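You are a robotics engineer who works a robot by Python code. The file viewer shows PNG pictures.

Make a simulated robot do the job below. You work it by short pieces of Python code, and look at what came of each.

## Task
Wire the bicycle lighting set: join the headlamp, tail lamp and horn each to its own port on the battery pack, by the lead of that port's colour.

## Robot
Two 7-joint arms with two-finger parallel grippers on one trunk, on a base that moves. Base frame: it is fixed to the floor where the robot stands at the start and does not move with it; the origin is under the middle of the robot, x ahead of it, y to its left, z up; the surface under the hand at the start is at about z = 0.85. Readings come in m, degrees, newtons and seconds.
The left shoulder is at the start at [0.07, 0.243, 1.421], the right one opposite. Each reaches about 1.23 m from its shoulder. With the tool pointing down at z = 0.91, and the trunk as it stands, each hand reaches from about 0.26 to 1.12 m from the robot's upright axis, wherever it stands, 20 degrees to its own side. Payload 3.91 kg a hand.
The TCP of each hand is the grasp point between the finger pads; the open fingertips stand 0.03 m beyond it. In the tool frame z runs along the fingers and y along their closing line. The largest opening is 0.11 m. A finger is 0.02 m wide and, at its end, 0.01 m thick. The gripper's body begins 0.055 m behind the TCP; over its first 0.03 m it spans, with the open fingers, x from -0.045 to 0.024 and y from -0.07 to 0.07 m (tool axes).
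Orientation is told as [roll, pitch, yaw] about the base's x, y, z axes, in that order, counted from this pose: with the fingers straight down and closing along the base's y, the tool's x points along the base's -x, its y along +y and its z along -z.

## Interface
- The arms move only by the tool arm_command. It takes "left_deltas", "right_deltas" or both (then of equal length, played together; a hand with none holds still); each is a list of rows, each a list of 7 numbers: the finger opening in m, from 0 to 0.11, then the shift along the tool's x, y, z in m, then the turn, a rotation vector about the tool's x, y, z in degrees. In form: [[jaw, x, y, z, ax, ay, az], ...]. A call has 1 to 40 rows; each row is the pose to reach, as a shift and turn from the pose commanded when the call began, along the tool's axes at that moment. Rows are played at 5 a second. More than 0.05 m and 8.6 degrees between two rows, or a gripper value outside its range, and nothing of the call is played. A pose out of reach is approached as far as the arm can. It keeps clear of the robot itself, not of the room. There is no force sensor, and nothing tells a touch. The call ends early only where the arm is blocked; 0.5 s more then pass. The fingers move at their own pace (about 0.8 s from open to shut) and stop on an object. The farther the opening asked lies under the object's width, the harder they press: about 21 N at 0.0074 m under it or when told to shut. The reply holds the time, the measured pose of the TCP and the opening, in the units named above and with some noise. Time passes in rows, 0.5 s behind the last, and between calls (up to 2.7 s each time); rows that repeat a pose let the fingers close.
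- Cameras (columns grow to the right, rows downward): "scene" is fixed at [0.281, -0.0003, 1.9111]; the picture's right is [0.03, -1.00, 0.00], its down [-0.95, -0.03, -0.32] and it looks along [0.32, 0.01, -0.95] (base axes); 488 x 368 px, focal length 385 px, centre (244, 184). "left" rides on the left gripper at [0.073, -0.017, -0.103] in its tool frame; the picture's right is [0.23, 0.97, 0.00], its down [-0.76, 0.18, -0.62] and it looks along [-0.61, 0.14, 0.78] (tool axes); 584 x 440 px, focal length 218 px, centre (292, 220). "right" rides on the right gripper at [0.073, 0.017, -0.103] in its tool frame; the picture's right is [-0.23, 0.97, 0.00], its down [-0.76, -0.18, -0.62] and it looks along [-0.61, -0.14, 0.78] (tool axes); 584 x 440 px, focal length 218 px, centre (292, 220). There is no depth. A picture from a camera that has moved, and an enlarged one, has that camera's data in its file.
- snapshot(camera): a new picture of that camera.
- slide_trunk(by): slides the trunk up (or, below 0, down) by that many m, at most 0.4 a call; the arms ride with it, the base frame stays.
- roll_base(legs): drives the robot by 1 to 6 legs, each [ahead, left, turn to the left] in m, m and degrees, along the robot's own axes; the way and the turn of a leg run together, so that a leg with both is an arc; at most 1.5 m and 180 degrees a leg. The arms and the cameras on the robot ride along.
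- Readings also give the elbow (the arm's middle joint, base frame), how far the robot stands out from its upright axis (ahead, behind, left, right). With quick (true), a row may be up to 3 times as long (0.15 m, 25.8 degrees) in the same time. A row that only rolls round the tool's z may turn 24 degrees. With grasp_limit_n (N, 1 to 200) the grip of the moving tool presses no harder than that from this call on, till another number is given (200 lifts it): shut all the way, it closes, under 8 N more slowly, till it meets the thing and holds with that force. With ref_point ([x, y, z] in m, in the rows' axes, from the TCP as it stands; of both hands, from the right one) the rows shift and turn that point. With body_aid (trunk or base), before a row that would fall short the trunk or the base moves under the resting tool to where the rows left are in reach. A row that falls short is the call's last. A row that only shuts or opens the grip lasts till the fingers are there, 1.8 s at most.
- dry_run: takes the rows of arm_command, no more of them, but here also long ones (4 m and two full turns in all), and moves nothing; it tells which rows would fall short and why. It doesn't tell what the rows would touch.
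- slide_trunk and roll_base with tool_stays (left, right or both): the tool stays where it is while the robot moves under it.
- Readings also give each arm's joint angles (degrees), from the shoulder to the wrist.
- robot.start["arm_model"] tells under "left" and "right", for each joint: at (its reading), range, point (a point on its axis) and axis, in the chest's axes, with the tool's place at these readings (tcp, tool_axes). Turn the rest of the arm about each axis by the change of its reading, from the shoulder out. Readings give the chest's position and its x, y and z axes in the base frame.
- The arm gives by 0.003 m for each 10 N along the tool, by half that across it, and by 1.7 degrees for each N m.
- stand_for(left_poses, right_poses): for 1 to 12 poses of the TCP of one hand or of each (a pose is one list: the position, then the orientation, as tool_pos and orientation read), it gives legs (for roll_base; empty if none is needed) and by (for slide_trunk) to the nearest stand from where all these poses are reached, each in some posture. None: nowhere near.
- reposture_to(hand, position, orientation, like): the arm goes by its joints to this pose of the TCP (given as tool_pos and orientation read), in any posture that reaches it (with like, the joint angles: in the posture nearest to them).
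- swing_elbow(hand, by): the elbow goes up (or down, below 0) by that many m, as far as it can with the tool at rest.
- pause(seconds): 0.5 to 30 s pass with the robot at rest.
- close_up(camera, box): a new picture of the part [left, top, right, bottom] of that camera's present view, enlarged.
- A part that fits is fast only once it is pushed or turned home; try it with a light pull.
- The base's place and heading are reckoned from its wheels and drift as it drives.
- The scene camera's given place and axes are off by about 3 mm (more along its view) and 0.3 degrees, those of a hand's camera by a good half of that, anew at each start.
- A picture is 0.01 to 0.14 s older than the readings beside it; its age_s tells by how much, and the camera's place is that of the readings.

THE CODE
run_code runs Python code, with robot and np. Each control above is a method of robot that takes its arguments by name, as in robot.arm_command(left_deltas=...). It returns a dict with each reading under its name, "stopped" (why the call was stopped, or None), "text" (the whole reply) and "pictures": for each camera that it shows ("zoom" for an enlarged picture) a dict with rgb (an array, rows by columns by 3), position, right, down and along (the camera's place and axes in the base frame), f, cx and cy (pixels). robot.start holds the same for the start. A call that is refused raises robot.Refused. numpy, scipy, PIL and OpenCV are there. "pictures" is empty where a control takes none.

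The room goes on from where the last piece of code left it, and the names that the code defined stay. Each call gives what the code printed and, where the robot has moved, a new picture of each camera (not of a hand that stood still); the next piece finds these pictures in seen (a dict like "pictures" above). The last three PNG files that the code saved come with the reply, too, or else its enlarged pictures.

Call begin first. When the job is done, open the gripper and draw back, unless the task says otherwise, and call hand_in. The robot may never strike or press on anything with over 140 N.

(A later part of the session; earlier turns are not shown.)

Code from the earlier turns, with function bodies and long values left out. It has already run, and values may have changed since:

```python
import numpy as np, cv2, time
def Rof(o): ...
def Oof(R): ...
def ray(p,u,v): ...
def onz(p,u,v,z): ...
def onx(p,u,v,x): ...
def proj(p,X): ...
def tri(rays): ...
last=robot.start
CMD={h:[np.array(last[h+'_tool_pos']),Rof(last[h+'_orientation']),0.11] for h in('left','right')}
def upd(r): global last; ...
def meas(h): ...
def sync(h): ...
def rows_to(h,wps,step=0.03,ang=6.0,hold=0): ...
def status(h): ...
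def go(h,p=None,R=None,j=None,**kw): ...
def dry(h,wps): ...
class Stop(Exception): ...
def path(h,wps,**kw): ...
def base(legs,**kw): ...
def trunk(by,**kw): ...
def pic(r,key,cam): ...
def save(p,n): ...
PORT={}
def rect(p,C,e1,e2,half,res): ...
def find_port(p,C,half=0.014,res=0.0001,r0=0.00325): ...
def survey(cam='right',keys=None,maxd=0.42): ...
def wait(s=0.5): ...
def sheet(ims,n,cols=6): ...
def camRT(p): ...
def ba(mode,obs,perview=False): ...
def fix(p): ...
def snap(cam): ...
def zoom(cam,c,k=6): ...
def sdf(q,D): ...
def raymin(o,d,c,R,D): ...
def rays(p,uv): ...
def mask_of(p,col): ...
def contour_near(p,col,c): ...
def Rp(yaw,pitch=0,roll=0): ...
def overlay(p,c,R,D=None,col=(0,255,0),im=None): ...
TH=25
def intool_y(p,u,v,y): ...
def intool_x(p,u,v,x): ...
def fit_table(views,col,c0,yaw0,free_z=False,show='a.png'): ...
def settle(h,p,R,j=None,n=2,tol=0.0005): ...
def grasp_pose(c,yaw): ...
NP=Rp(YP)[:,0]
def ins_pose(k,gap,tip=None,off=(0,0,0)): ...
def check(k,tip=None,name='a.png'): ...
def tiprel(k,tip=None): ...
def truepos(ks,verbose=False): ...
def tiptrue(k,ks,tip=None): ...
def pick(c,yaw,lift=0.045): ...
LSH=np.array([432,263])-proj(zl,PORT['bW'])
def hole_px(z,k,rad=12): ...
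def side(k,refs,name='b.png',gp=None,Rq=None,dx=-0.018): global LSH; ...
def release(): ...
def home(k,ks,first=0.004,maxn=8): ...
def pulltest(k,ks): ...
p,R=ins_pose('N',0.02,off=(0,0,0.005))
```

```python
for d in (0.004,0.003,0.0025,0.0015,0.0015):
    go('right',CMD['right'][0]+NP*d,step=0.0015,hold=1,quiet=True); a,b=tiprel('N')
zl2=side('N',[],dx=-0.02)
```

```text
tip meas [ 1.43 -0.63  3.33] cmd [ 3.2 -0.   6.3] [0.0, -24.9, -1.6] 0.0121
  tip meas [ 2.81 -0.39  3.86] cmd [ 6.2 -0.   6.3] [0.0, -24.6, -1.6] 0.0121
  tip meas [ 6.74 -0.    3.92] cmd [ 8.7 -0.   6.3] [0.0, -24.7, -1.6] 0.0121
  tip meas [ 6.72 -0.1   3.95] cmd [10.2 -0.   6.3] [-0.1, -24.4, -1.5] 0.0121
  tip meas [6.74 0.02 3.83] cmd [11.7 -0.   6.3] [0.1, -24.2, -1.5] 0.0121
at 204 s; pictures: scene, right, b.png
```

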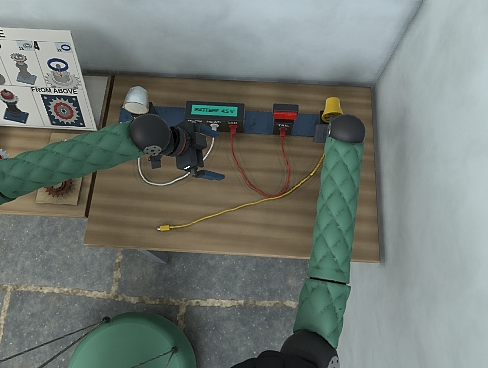

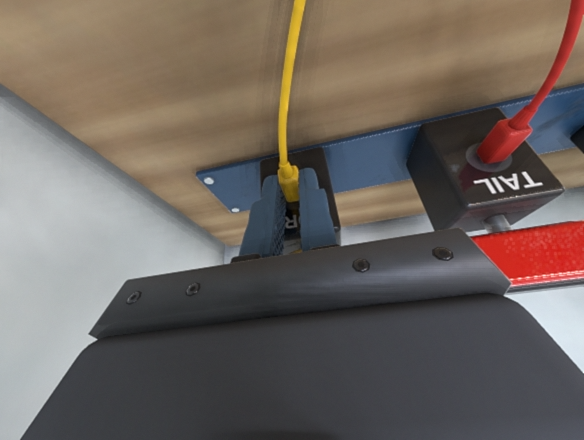

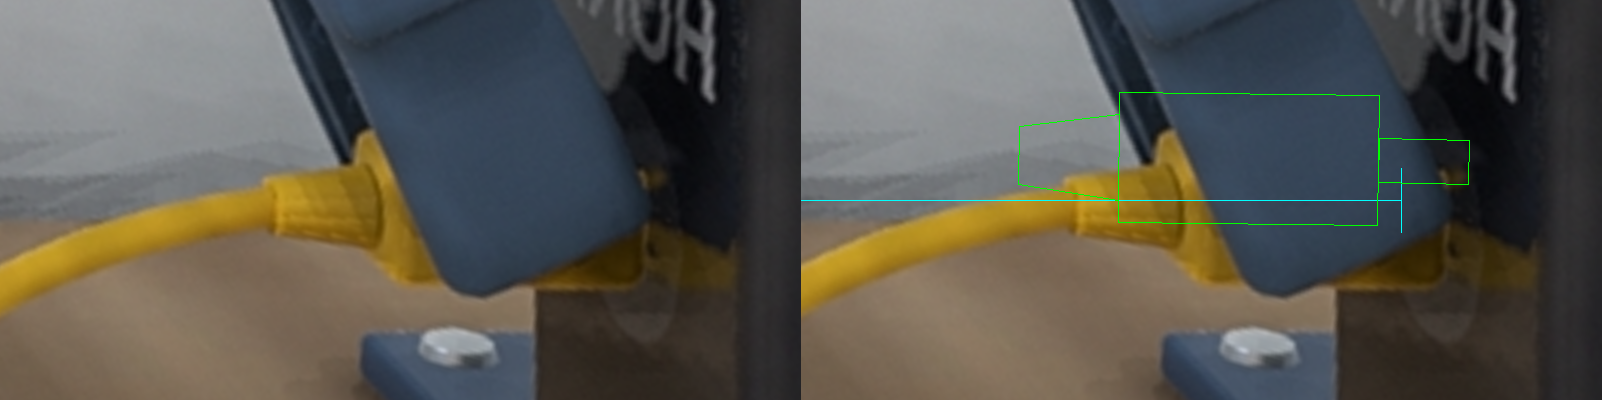

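```python
go('right',CMD['right'][0]-NP*0.008,step=0.0015,hold=2,quiet=True); a,b=tiprel('N')
zl2=side('N',[],dx=-0.02,name='c.png')
held=a[0]>5.6
go('right',CMD['right'][0]+NP*0.0033,step=0.0015,hold=1,quiet=True); tiprel('N')
if held: release()
zl2=side('N',[],dx=-0.02); print(last['stands out'])
```

```text
tip meas [ 6.72 -0.01  4.02] cmd [ 3.7 -0.   6.3] [0.0, -25.4, -1.6] 0.0121
  tip meas [ 6.8  -0.05  4.05] cmd [ 7.  -0.   6.3] [0.1, -25.1, -1.6] 0.0121
right t 208.0 pos [ 0.7627 -0.2219  0.9268] ori [0.2, -24.9, -1.6] w 0.0322 err [ 0.2647  0.2429 -2.4101] elb [0.1847, -0.1212, 1.0842] q [10.7, 40.3, 3.2, 81.5, 41.7, -70.9, -6.9]
right t 209.6 pos [ 0.737  -0.2209  0.9824] ori [0.2, -24.9, -1.4] w 0.0322 err [-0.0852  0.6455 -1.1886] elb [0.1584, -0.1421, 1.0953] q [7.4, 43.0, 6.2, 88.9, 43.7, -75.5, -4.0]
[0.76, 0.27, 0.314, 0.749]
at 210 s; pictures: scene, right, c.png, b.png
```

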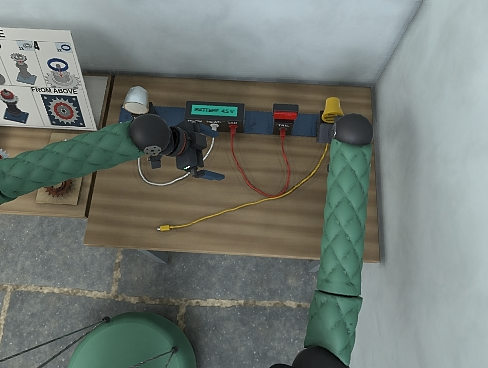

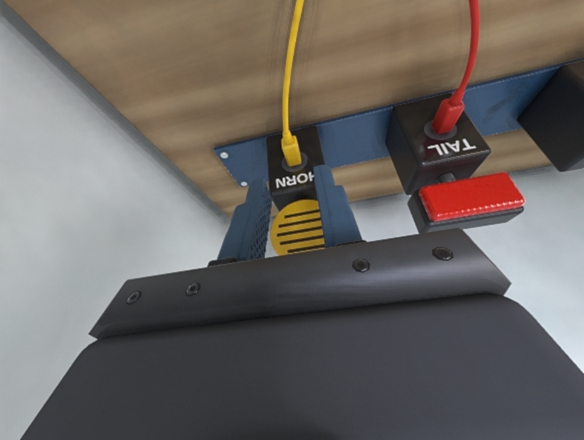

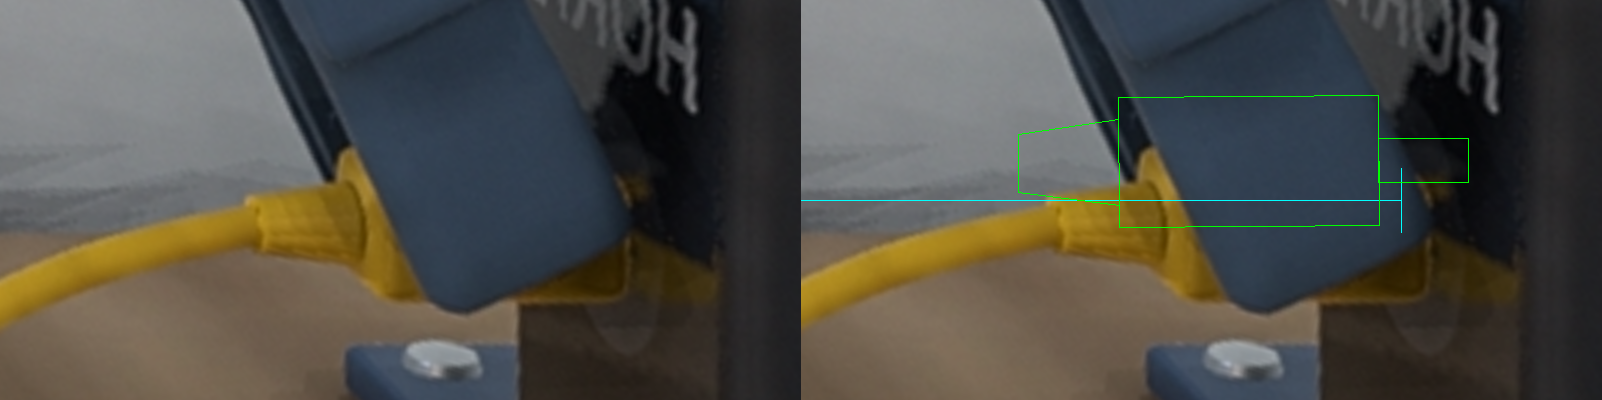

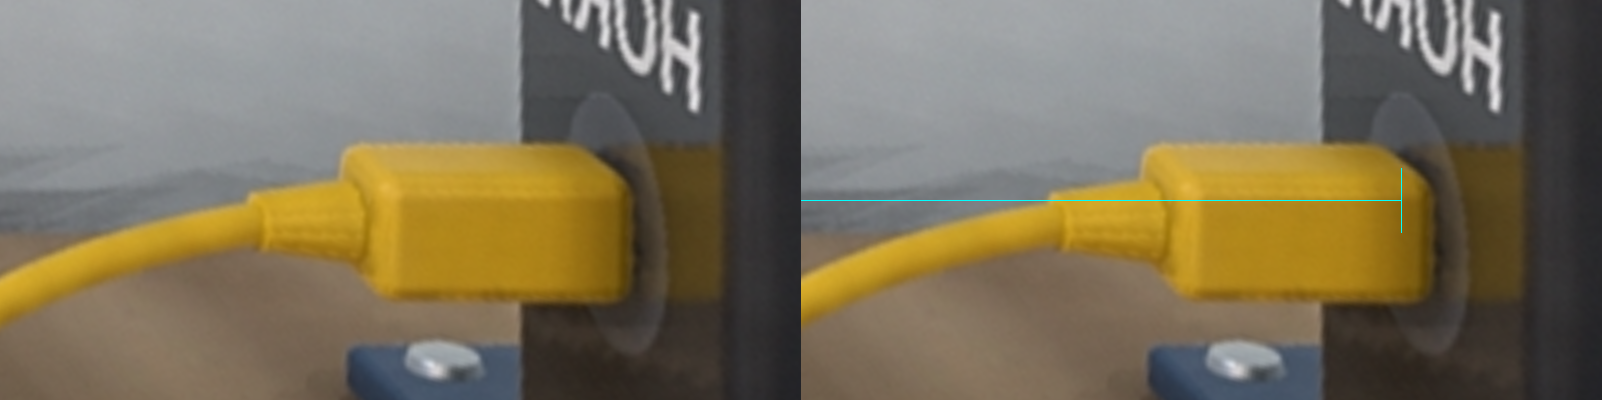

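```python
B=snap('left'); z=zoom('left',proj(B,[0.605,-0.06,0.857]),4); save(z,'c.png')
Sx=snap('scene'); z1=zoom('scene',(270,195),6); zs=zoom('scene',(170,222),6); save(np.hstack([z1['rgb'],zs['rgb']]),'b.png')
go('left',[0.68,0.46,1.02],Rof([0,-40,-82]),hold=1)
c=onz(Sx,164,228.3,0.859)+np.array([0.0,0.002,0]); print(c)
go('right',[0.66,-0.08,0.99],Rof([0,-25,0]),0.04); print(last['stands out'])
go('right',[0.56,0.15,0.98],Rof([0,-25,35]),0.04); print(last['stands out'])
go('right',[c[0],c[1]-0.008,0.935],Rof([0,-25,98]),0.04,hold=2); print(last['stands out'])
A=snap('right'); z=zoom('right',proj(A,c),5)
c,yaw=fit_table([z],'Y',c,98)
```

```text
left t 212.9 pos [0.6794 0.4587 1.021 ] ori [0.0, -40.1, -81.7] w 0.11 err [-0.6 -1.3  1. ] elb [0.3874, 1.0048, 1.1488] q [41.7, 36.1, -64.0, 107.9, 68.0, -57.3, -24.8]
[0.4973 0.2312 0.859 ]
right t 214.5 pos [ 0.66   -0.0799  0.9885] ori [0.0, -25.0, -0.2] w 0.0399 err [ 0.   0.1 -1.5] elb [0.0827, -0.1159, 1.0651] q [-3.1, 39.1, 6.2, 108.5, 37.6, -79.9, 7.1]
[0.75, 0.27, 0.624, 0.675]
right t 216.8 pos [0.5589 0.1515 0.9782] ori [0.2, -25.2, 34.9] w 0.0399 err [-1.1  1.5 -1.8] elb [0.0414, -0.1073, 1.0573] q [-8.5, 38.8, -8.4, 125.6, 40.6, -79.5, -6.6]
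[0.75, 0.27, 0.625, 0.674]
right t 219.4 pos [0.4965 0.2235 0.9332] ori [0.2, -25.3, 97.9] w 0.0399 err [-0.8386  0.2565 -1.8   ] elb [0.1028, -0.1581, 1.1042] q [0.0, 47.4, -26.7, 121.4, 62.4, -80.5, -59.0]
[0.75, 0.27, 0.625, 0.73]
plug [0.496  0.2298 0.8589] yaw 98.5 roll -6.4 rms 0.56 n 178
at 219 s; pictures: scene, right, left, c.png, b.png, a.png
```

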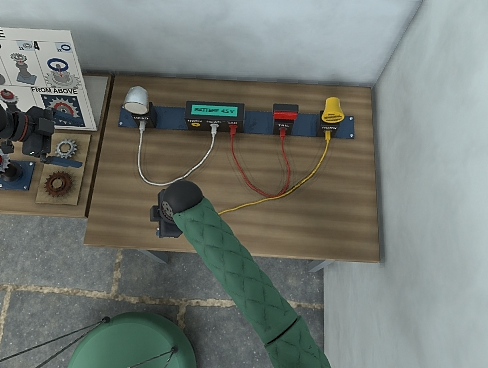

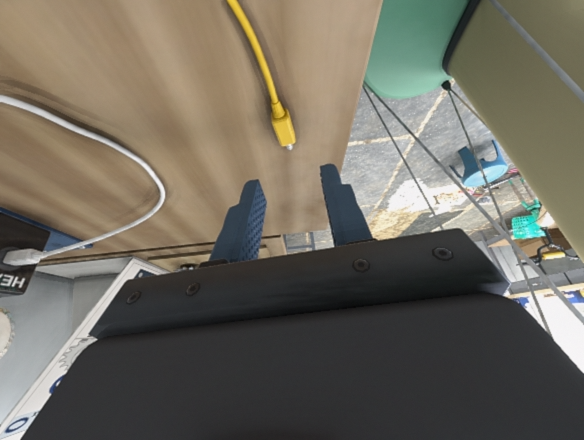

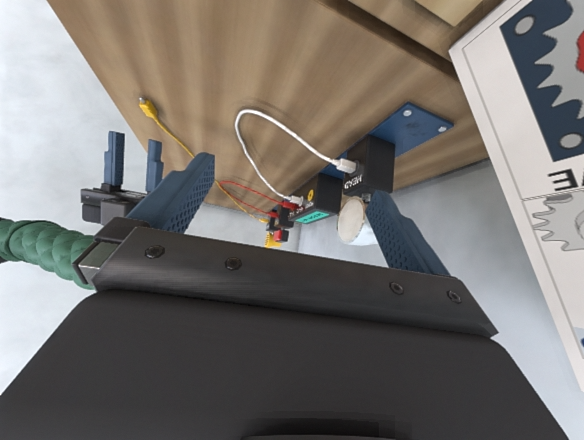

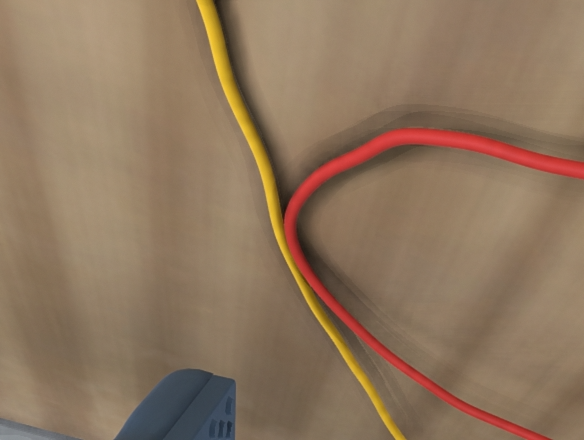

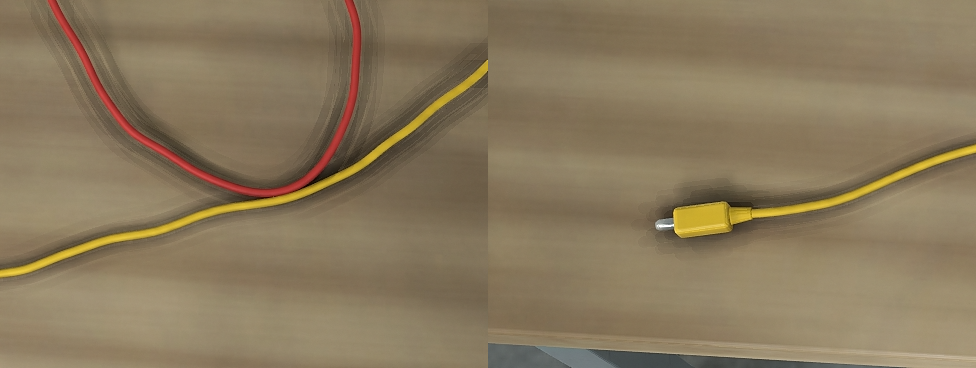

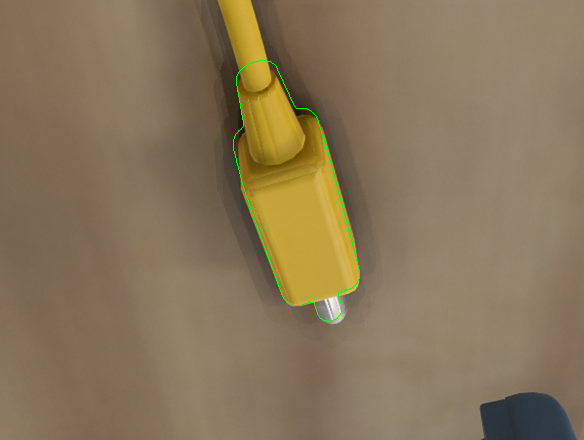

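```python
c=c+Rp(98)[:,0]*0.001
zg=pick(c,97.5)
```

```text
settled [0.4969 0.2203 0.8849] e [ 0.3924 -0.2187  0.2108] [-0.3, -24.8, 97.6]
right t 222.8 pos [0.498  0.2193 0.8823] ori [-0.3, -24.9, 97.6] w 0.0352 err [ 1.2152 -0.2625 -0.5325] elb [0.0928, -0.1491, 1.09] q [-1.5, 45.8, -28.0, 116.8, 59.8, -77.0, -62.2]
grasp err [ 0.7076 -0.7813  0.1892]
right t 224.2 pos [0.4976 0.2193 0.8827] ori [-0.3, -24.9, 97.6] w 0.0121 err [ 0.8152 -0.2625 -0.1325] elb [0.0908, -0.1483, 1.0905] q [-1.5, 45.8, -27.9, 116.8, 59.9, -77.0, -62.2]
right t 225.5 pos [0.4975 0.2207 0.9264] ori [-0.2, -24.9, 97.5] w 0.0121 err [ 0.7152  1.1375 -1.4325] elb [0.1021, -0.1593, 1.1028] q [-0.5, 47.7, -26.7, 121.0, 62.0, -79.6, -59.1]
at 226 s; pictures: scene, right, a.png
```

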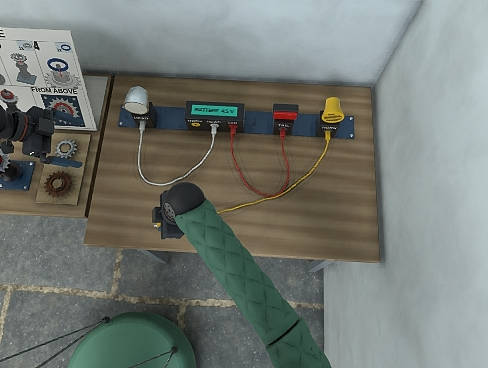

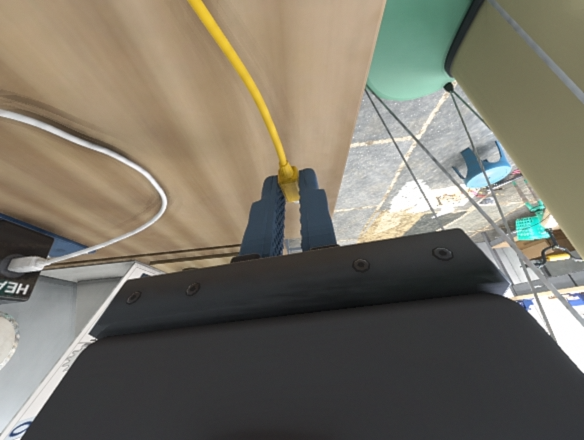

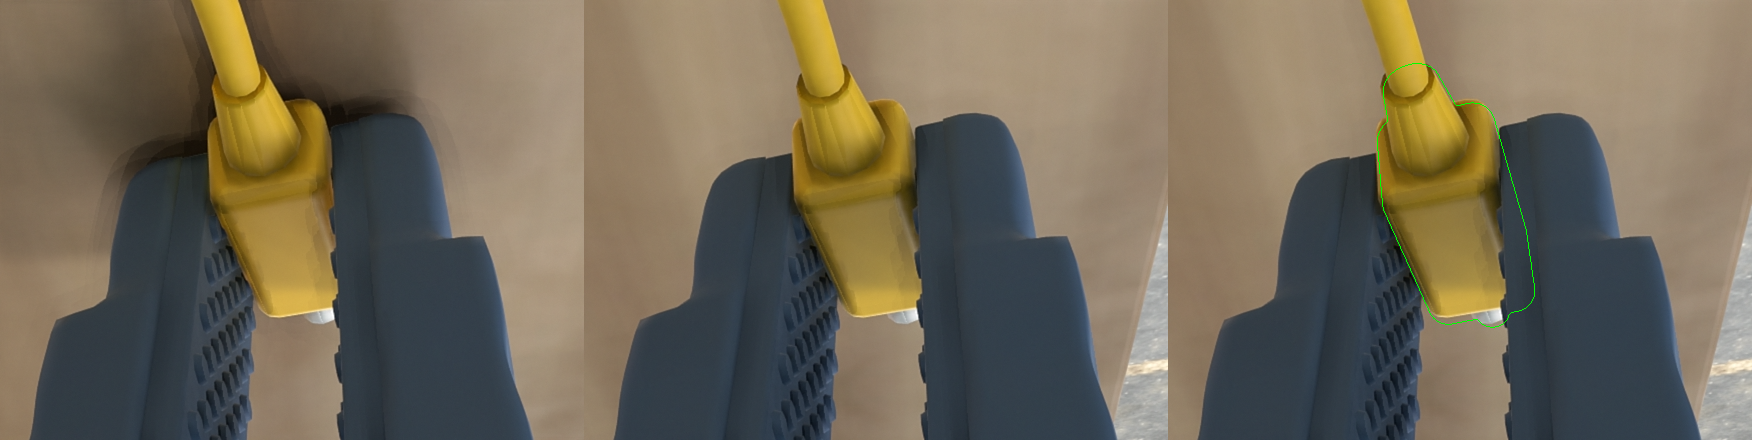

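```python
go('right',[0.52,0.195,1.04],Rof([0,-TH,85]),step=0.012,ang=5); print(last['stands out'])
go('right',[0.60,0.21,1.05],Rof([0,-TH,55]),step=0.012,ang=5,hold=1)
```

```text
right t 228.0 pos [0.5198 0.1941 1.0391] ori [0.2, -25.2, 85.0] w 0.0121 err [-0.2 -0.9 -0.9] elb [0.1108, -0.1845, 1.1296] q [1.0, 50.6, -18.0, 128.2, 66.6, -84.2, -43.6]
[0.75, 0.27, 0.625, 0.755]
right t 230.1 pos [0.6017 0.2112 1.0493] ori [-0.2, -25.3, 54.9] w 0.0121 err [ 1.7  1.2 -0.7] elb [0.1479, -0.1206, 1.0778] q [6.3, 41.7, -17.7, 125.2, 52.1, -85.9, -16.6]
at 230 s; pictures: scene, right
```

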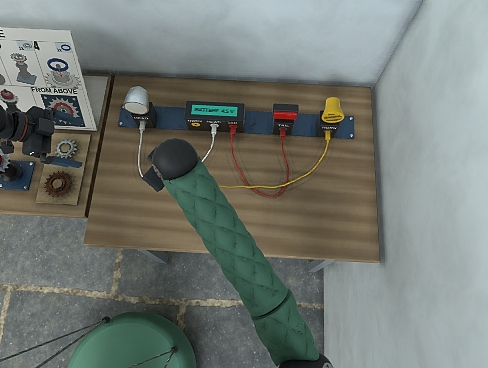

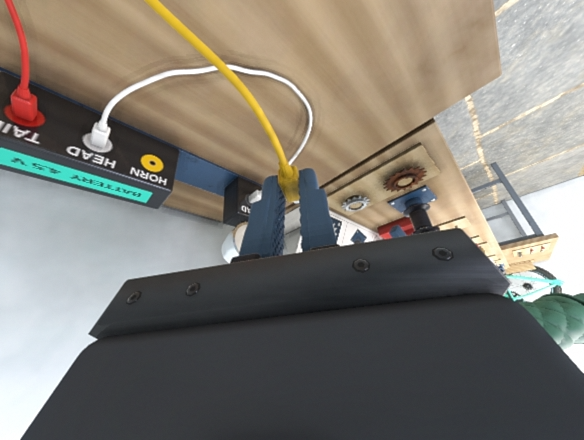

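```python
go('right',[0.71,0.17,1.0],Rof([0,-TH,5]),step=0.012,ang=4)
p,R=ins_pose('bY',0.02,off=(0,0,0.004))
go('right',p,R,step=0.008,ang=4,hold=2)
go('left',[0.67,0.44,1.01],Rof([0,-40,-80]),hold=3)
zl2=side('bY',['bY'],dx=-0.03)
```

```text
right t 233.2 pos [0.7095 0.1705 0.998 ] ori [0.1, -25.2, 4.8] w 0.0121 err [-0.5  0.5 -2. ] elb [0.1854, -0.0197, 1.0143] q [9.5, 28.6, -14.9, 113.7, 23.9, -88.4, 19.1]
right t 236.0 pos [0.7439 0.1637 0.9272] ori [0.4, -25.3, -1.6] w 0.0121 err [-0.5534  0.7547 -0.7967] elb [0.1958, 0.0075, 0.999] q [10.1, 25.3, -15.9, 104.2, 18.7, -81.7, 21.8]
left t 236.9 pos [0.669  0.4386 1.0111] ori [-0.2, -40.2, -79.7] w 0.11 err [-1.  -1.4  1.1] elb [0.3879, 0.9941, 1.1408] q [41.3, 34.7, -65.5, 108.4, 63.9, -56.5, -19.9]
  ref bY [ 7.  -6.5] rms 1.07 r 3.33
at 237 s; pictures: scene, right, left, b.png
```

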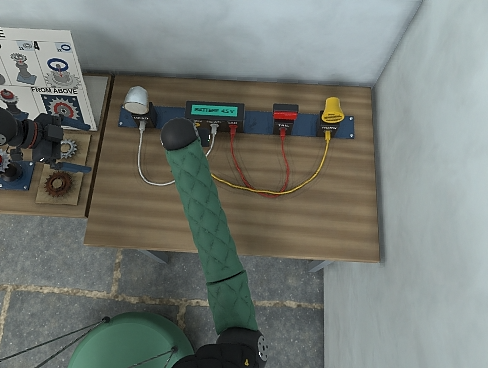

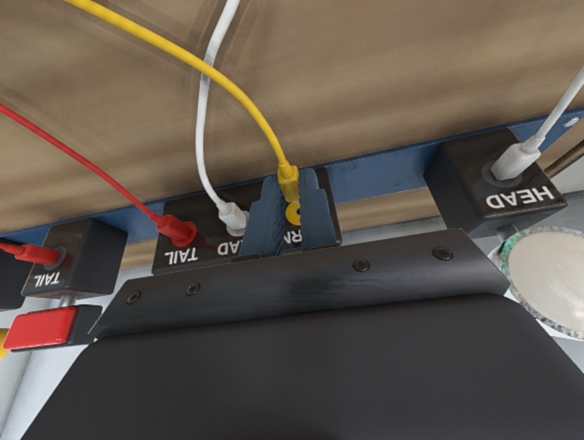

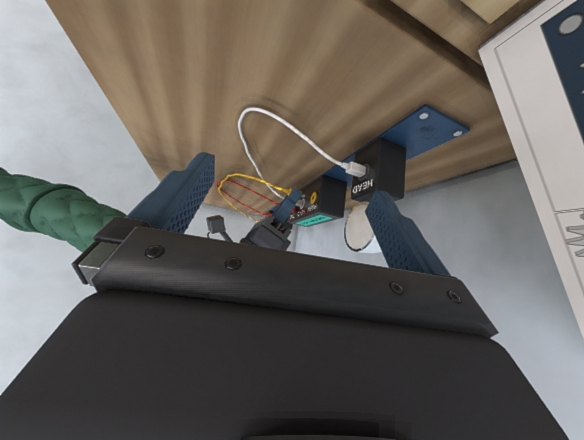

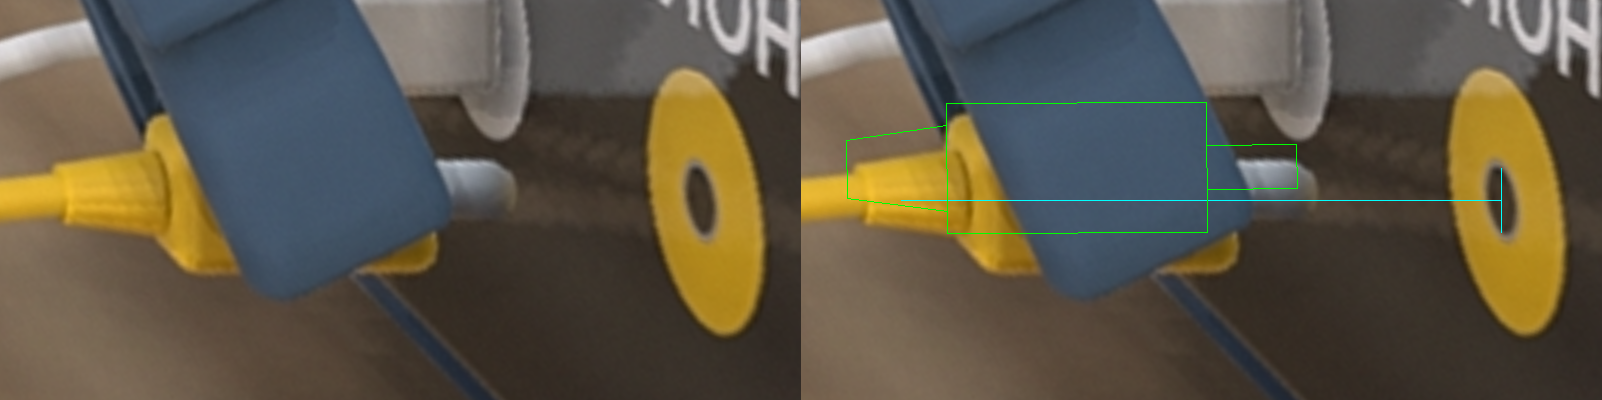

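```python
go('right',CMD['right'][0]+NP*0.0155+[0,0,-0.001],step=0.005,hold=3)
zl2=side('bY',['bY'],dx=-0.02)
seenP=check('bY')
```

```text
right t 238.5 pos [0.7601 0.163  0.9255] ori [0.4, -25.3, -1.6] w 0.0121 err [ 0.1509  0.4199 -1.4967] elb [0.2072, 0.0115, 1.0031] q [11.7, 24.8, -16.1, 102.2, 18.9, -81.3, 21.3]
  ref bY [-0.2  0. ] rms 1.14 r 3.32
tip rel port: ahead -4.24 left 0.52 up 1.68
disc seen off prediction: left -0.50 up 0.43  (n=20)
at 239 s; pictures: scene, right, b.png, a.png
```

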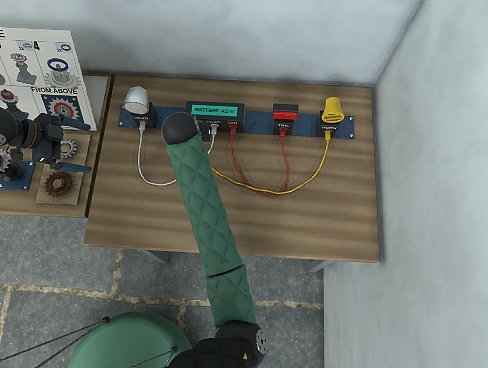

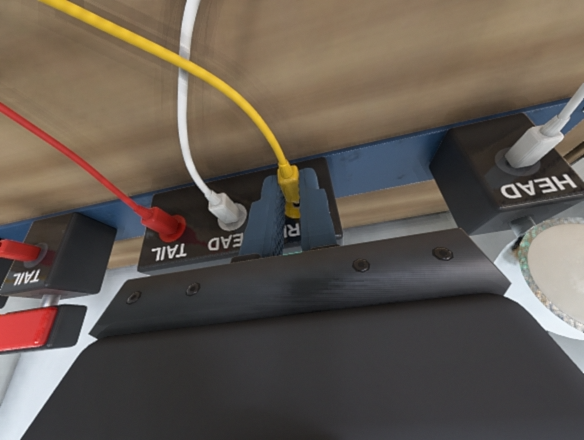

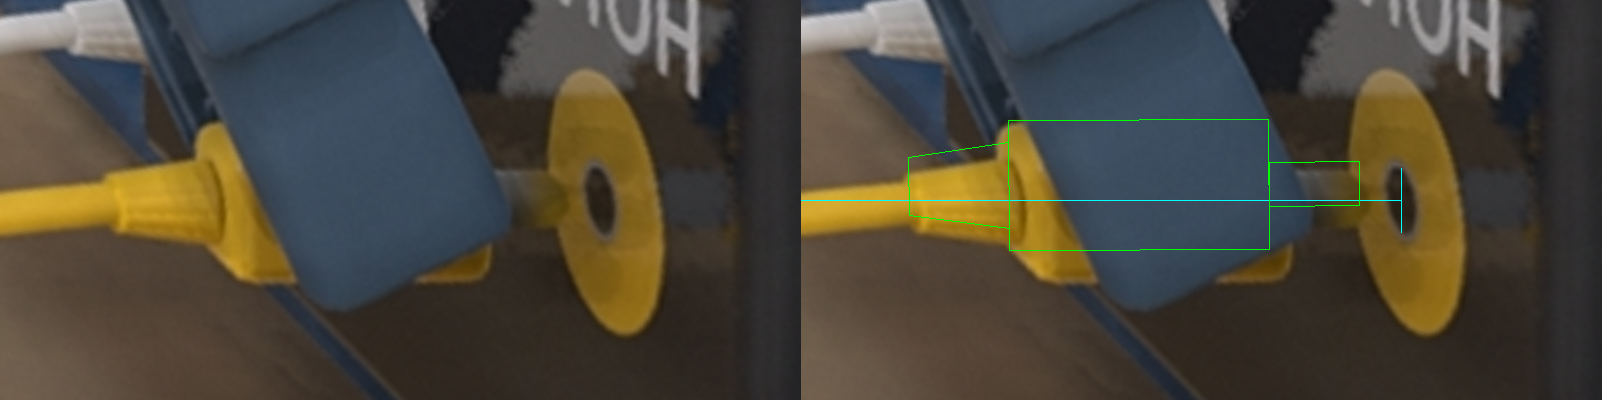

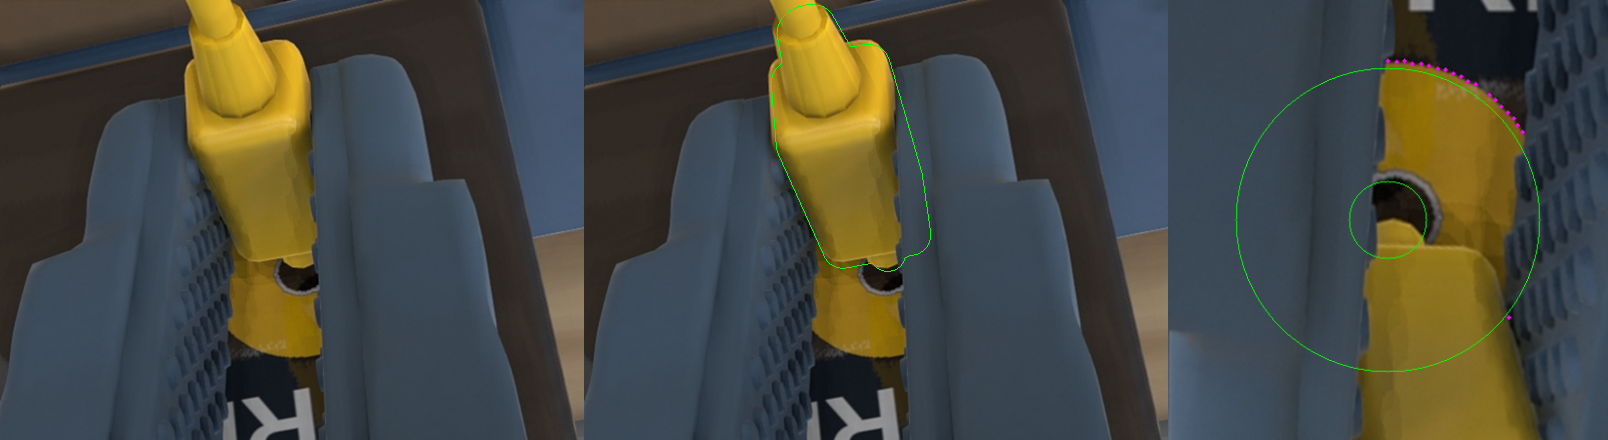

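```python
go('right',CMD['right'][0]+NP*0.0012+[0,-0.0004,0.0],step=0.002,hold=1,quiet=True); tiprel('bY')
go('right',CMD['right'][0]+NP*0.005,step=0.0015,hold=1,quiet=True); tiprel('bY')
zl2=side('bY',[],dx=-0.02)
seenP=check('bY')
```

```text
tip meas [-3.22 -0.35  2.88] cmd [-3.29 -0.4   3.  ] [0.4, -25.3, -1.6] 0.0121
  tip meas [ 1.27 -0.62  1.2 ] cmd [ 1.71 -0.4   3.  ] [0.3, -25.0, -1.8] 0.0121
tip rel port: ahead 1.27 left -0.62 up 1.20
disc seen off prediction: left -0.99 up 0.43  (n=20)
at 240 s; pictures: scene, right, b.png, a.png
```

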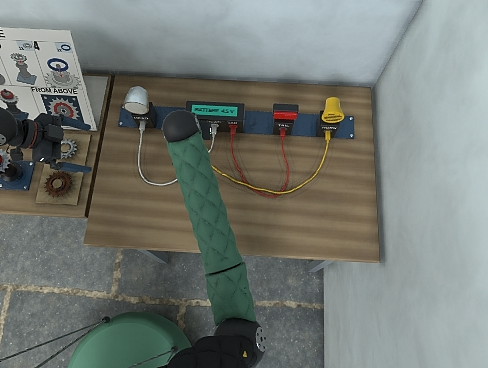

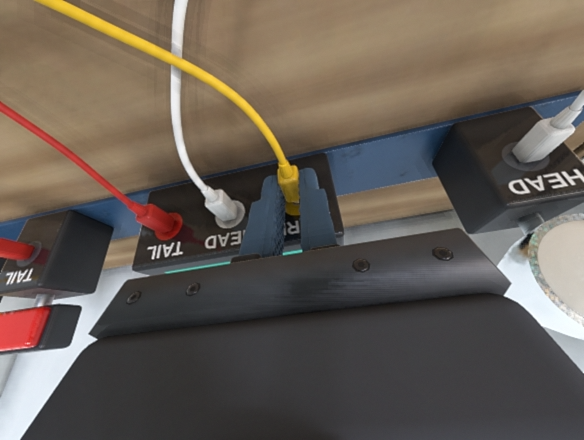

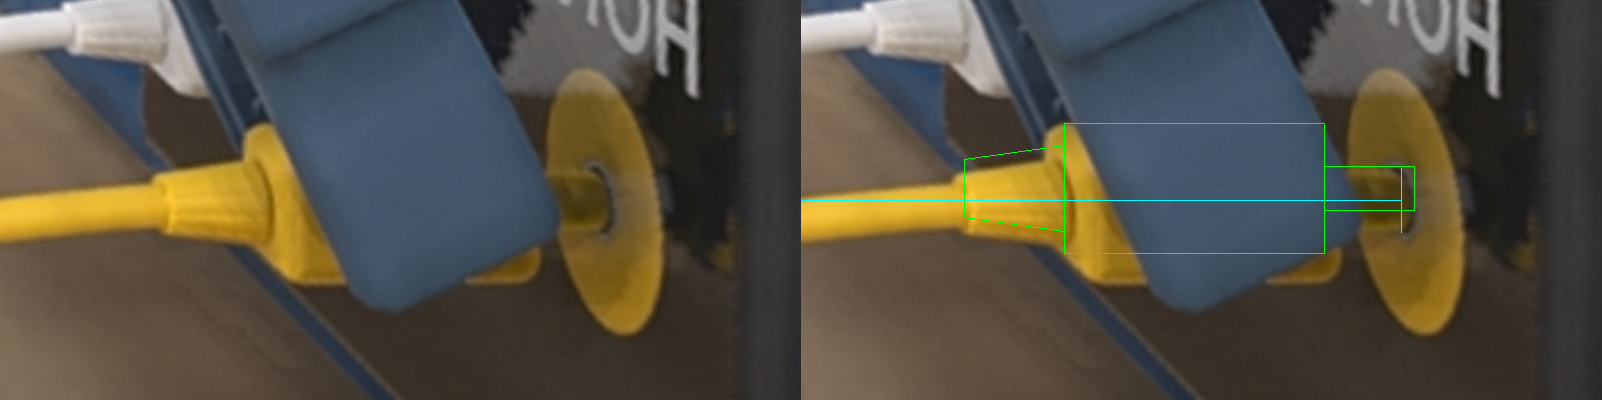

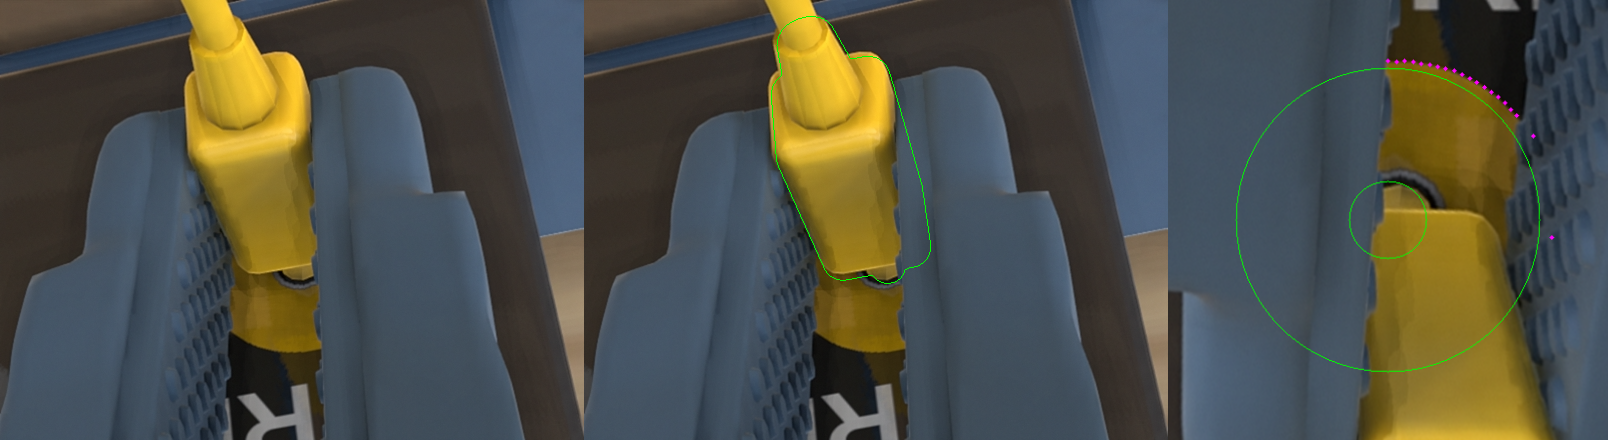

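```python
for d in (0.004,0.003,0.0025,0.0015,0.0015):
    go('right',CMD['right'][0]+NP*d,step=0.0015,hold=1,quiet=True); a,b=tiprel('bY')
zl2=side('bY',[],dx=-0.02)
```

```text
tip meas [ 3.21 -1.3   1.99] cmd [ 5.71 -0.4   3.  ] [0.4, -24.8, -1.6] 0.0121
  tip meas [ 7.75 -0.71  0.43] cmd [ 8.71 -0.4   3.  ] [0.3, -24.7, -1.7] 0.0121
  tip meas [8.63 0.31 0.73] cmd [11.21 -0.4   3.  ] [0.3, -24.7, -1.7] 0.0121
  tip meas [8.73 0.37 0.73] cmd [12.71 -0.4   3.  ] [0.3, -24.7, -1.6] 0.0121
  tip meas [8.74 0.38 0.72] cmd [14.21 -0.4   3.  ] [0.3, -24.5, -1.6] 0.0121
at 244 s; pictures: scene, right, b.png
```

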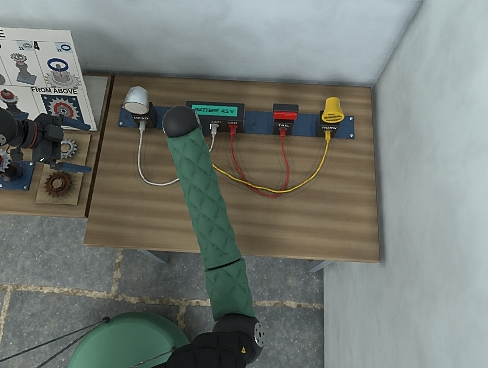

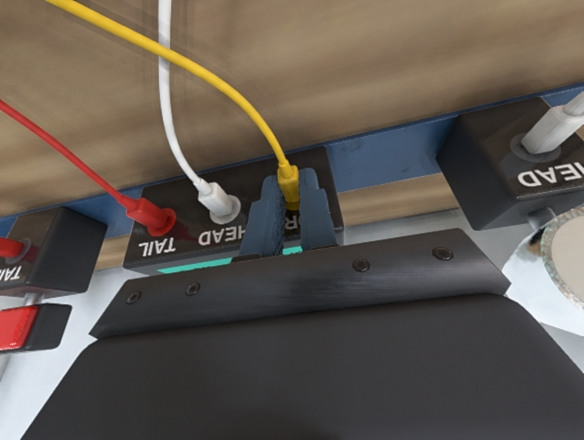

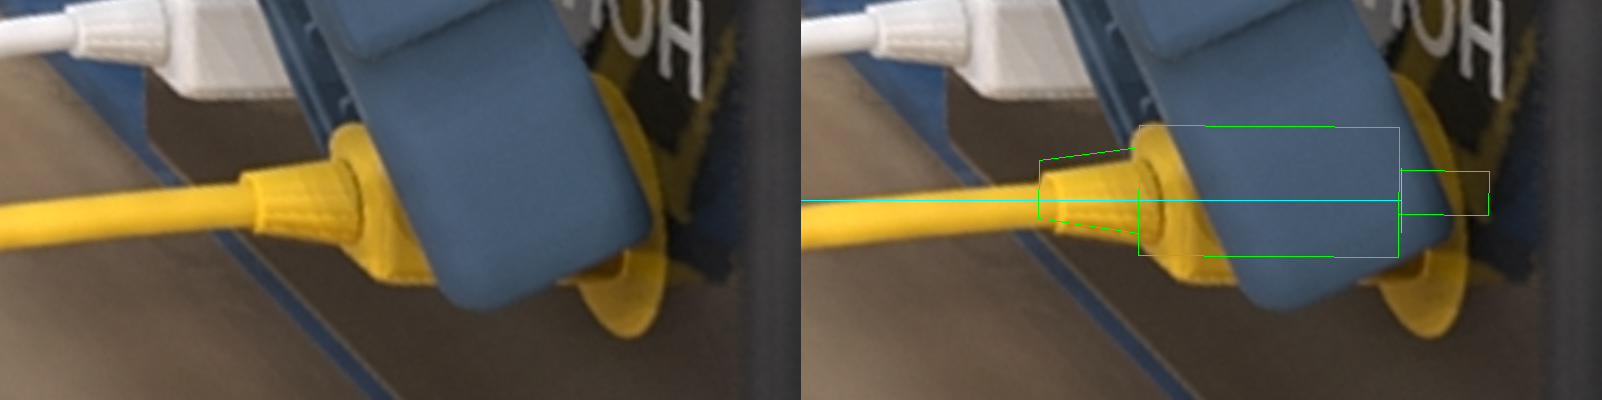

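```python
go('right',CMD['right'][0]-NP*0.0083,step=0.0015,hold=2,quiet=True); a,b=tiprel('bY')
held=a[0]>7.6; print(held)
go('right',CMD['right'][0]+NP*0.0033,step=0.0015,hold=1,quiet=True); tiprel('bY')
if held: release()
zl2=side('bY',[],dx=-0.02)
```

```text
tip meas [8.59 0.3  0.85] cmd [ 5.91 -0.4   3.  ] [0.3, -25.6, -1.7] 0.0121
True
  tip meas [8.67 0.37 0.88] cmd [ 9.21 -0.4   3.  ] [0.3, -25.3, -1.6] 0.0121
right t 248.2 pos [0.773  0.1632 0.9265] ori [0.4, -25.2, -1.7] w 0.0319 err [-0.6453  1.3427 -0.4967] elb [0.2183, 0.0131, 1.0044] q [13.1, 24.4, -16.4, 100.4, 18.9, -81.2, 20.9]
right t 249.9 pos [0.7479 0.1626 0.9795] ori [0.4, -25.3, -1.7] w 0.0319 err [-0.3952  0.1453 -1.8751] elb [0.2082, 0.0014, 1.0122] q [12.3, 25.9, -15.0, 107.6, 20.3, -87.2, 22.2]
at 250 s; pictures: scene, right, b.png
```

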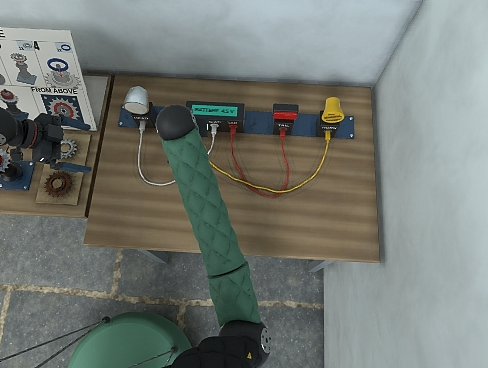

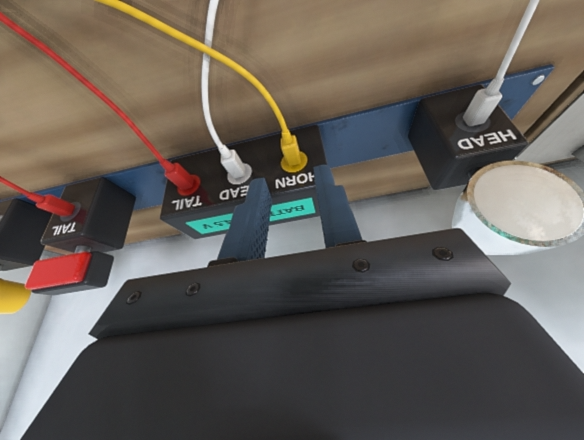

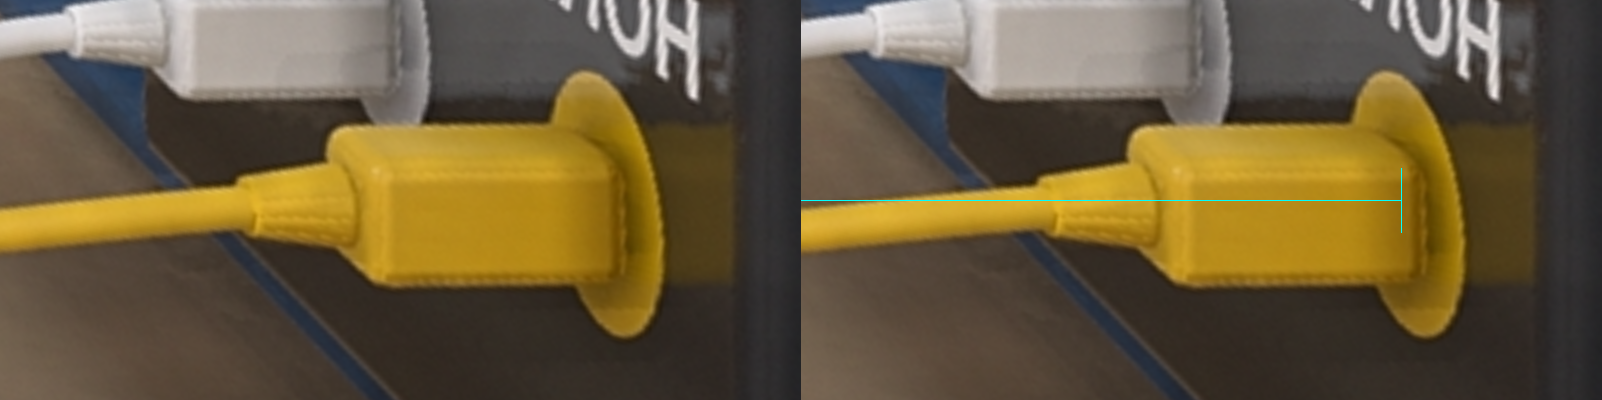

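```python
go('right',[0.66,0.10,1.05],Rof([0,-25,0]),0.11)
go('right',[0.56,0.06,1.10],Rof([0,-25,0]),0.11,hold=1); print(last['stands out'])
wait(3)
zl2=side('H',[],dx=-0.02,name='c.png')
B=snap('left'); ims=[]
for k in ('H','bW'):
    ims.append(zoom('left',proj(B,PORT[k]-NP*0.01)+LSH/6,6)['rgb'])
save(np.hstack(ims),'b.png')
ims=[zoom('scene',c_,6)['rgb'] for c_ in ((150,122),(214,122),(305,124))]
save(np.hstack(ims),'a.png')
```

```text
right t 251.6 pos [0.661  0.0993 1.0475] ori [0.0, -25.3, 0.1] w 0.1099 err [ 1.  -0.7 -2.5] elb [0.1426, -0.0615, 1.0311] q [4.3, 33.0, -6.2, 121.1, 27.8, -92.7, 20.9]
right t 253.2 pos [0.5596 0.0597 1.0972] ori [0.4, -25.1, -0.1] w 0.1099 err [-0.4 -0.3 -2.8] elb [0.0534, -0.1062, 1.0562] q [-7.1, 37.8, 5.1, 133.4, 34.5, -95.7, 21.9]
[0.741, 0.27, 0.611, 0.673]
at 256 s; pictures: scene, right, c.png, b.png, a.png
```

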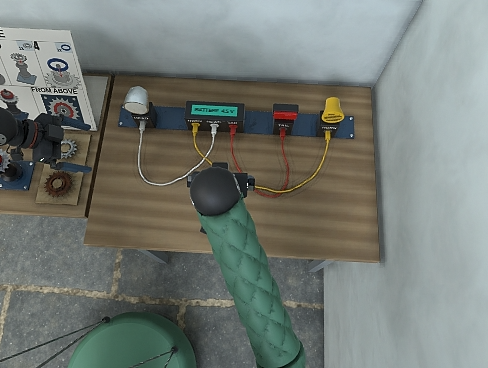

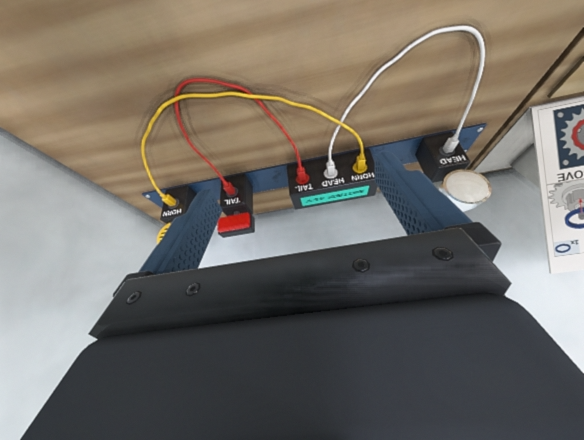

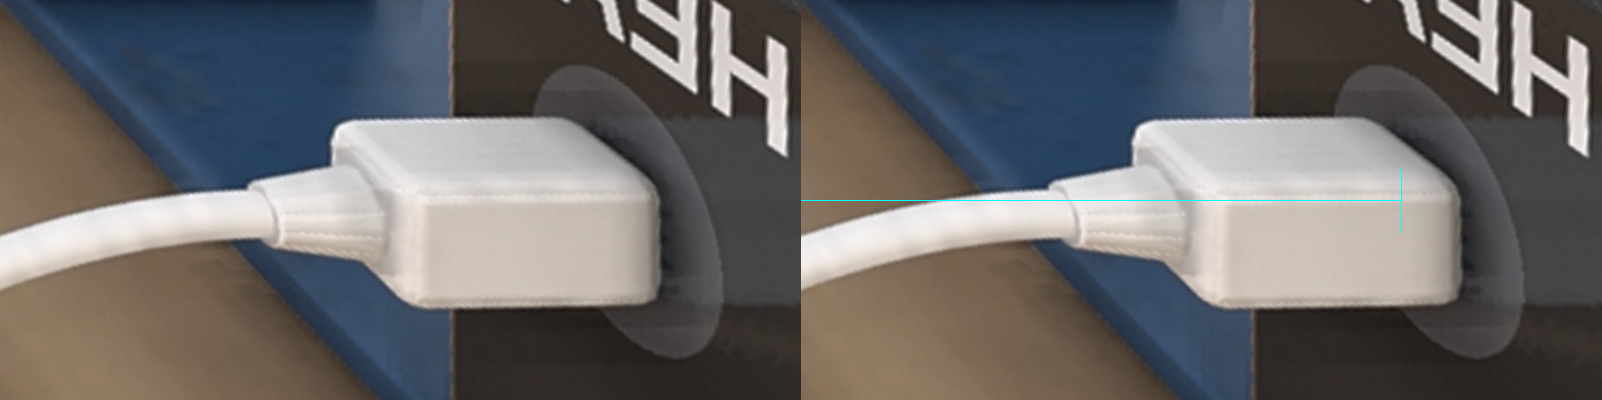

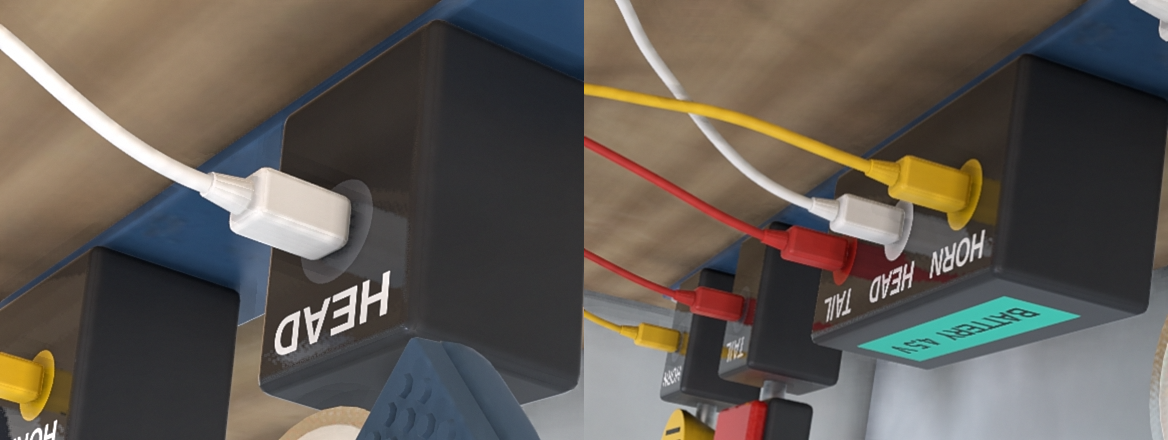

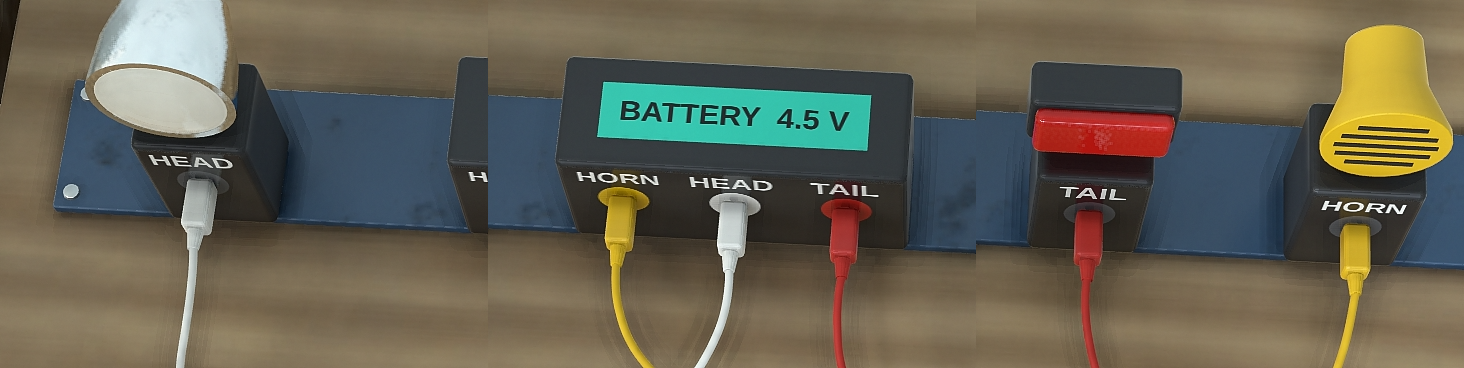

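```python
go('left',[0.63,0.50,1.12],Rof([0,-30,-75]))
go('left',[0.58,0.64,1.20],Rof([0,-15,-55]))
go('right',[0.50,0.04,1.12],Rof([0,-25,0]),0.11,hold=1); print(last['stands out'])
wait(2)
save(zoom('scene',(235,150),1.8),'a.png')
```

```text
left t 257.6 pos [0.6292 0.4998 1.122 ] ori [0.1, -29.9, -75.2] w 0.11 err [-0.8 -0.2  2. ] elb [0.3974, 1.0433, 1.2011] q [47.4, 41.0, -63.3, 121.7, 63.6, -72.2, -5.3]
left t 259.9 pos [0.5779 0.6383 1.2024] ori [-0.1, -14.7, -55.2] w 0.11 err [-2.1 -1.7  2.4] elb [0.3561, 1.1306, 1.2808] q [51.5, 53.4, -58.5, 133.2, 68.8, -89.7, 15.8]
right t 261.8 pos [0.4999 0.0391 1.1177] ori [0.3, -25.1, 0.0] w 0.1099 err [-0.1 -0.9 -2.3] elb [-0.0088, -0.1147, 1.0677] q [-15.6, 38.4, 13.8, 139.2, 38.1, -95.9, 20.6]
[0.642, 0.27, 0.749, 0.681]
at 264 s; pictures: scene, right, left, a.png
```

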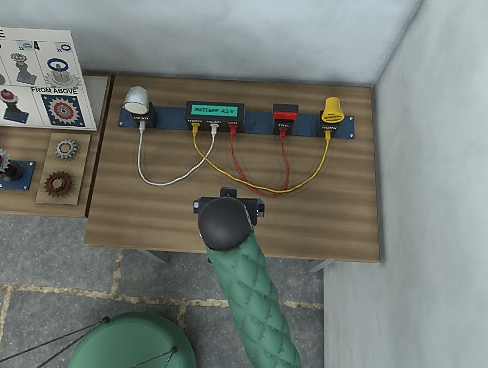

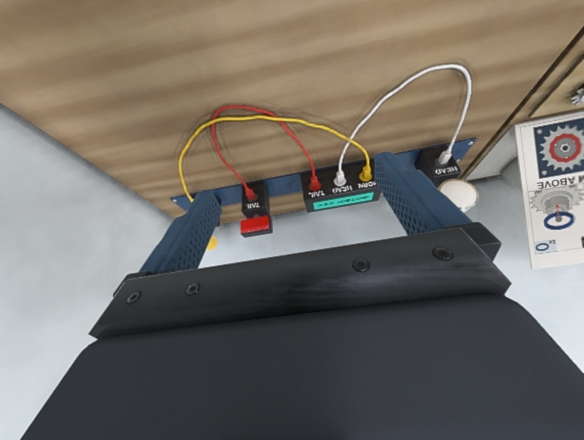

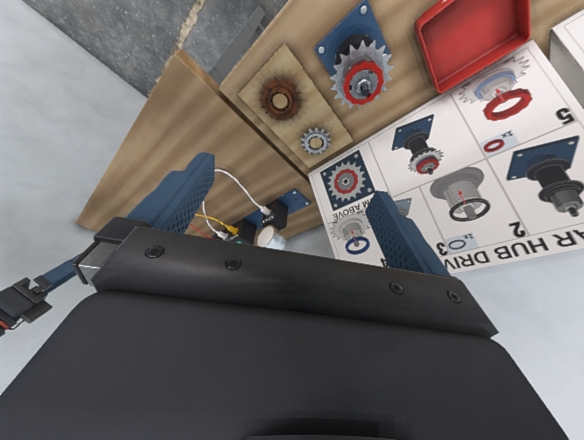

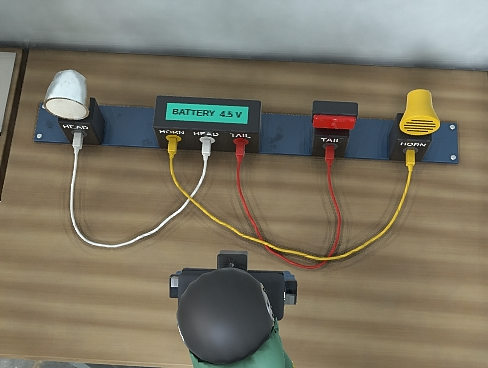

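Request:
hand_in()

```text
Handed in.
```

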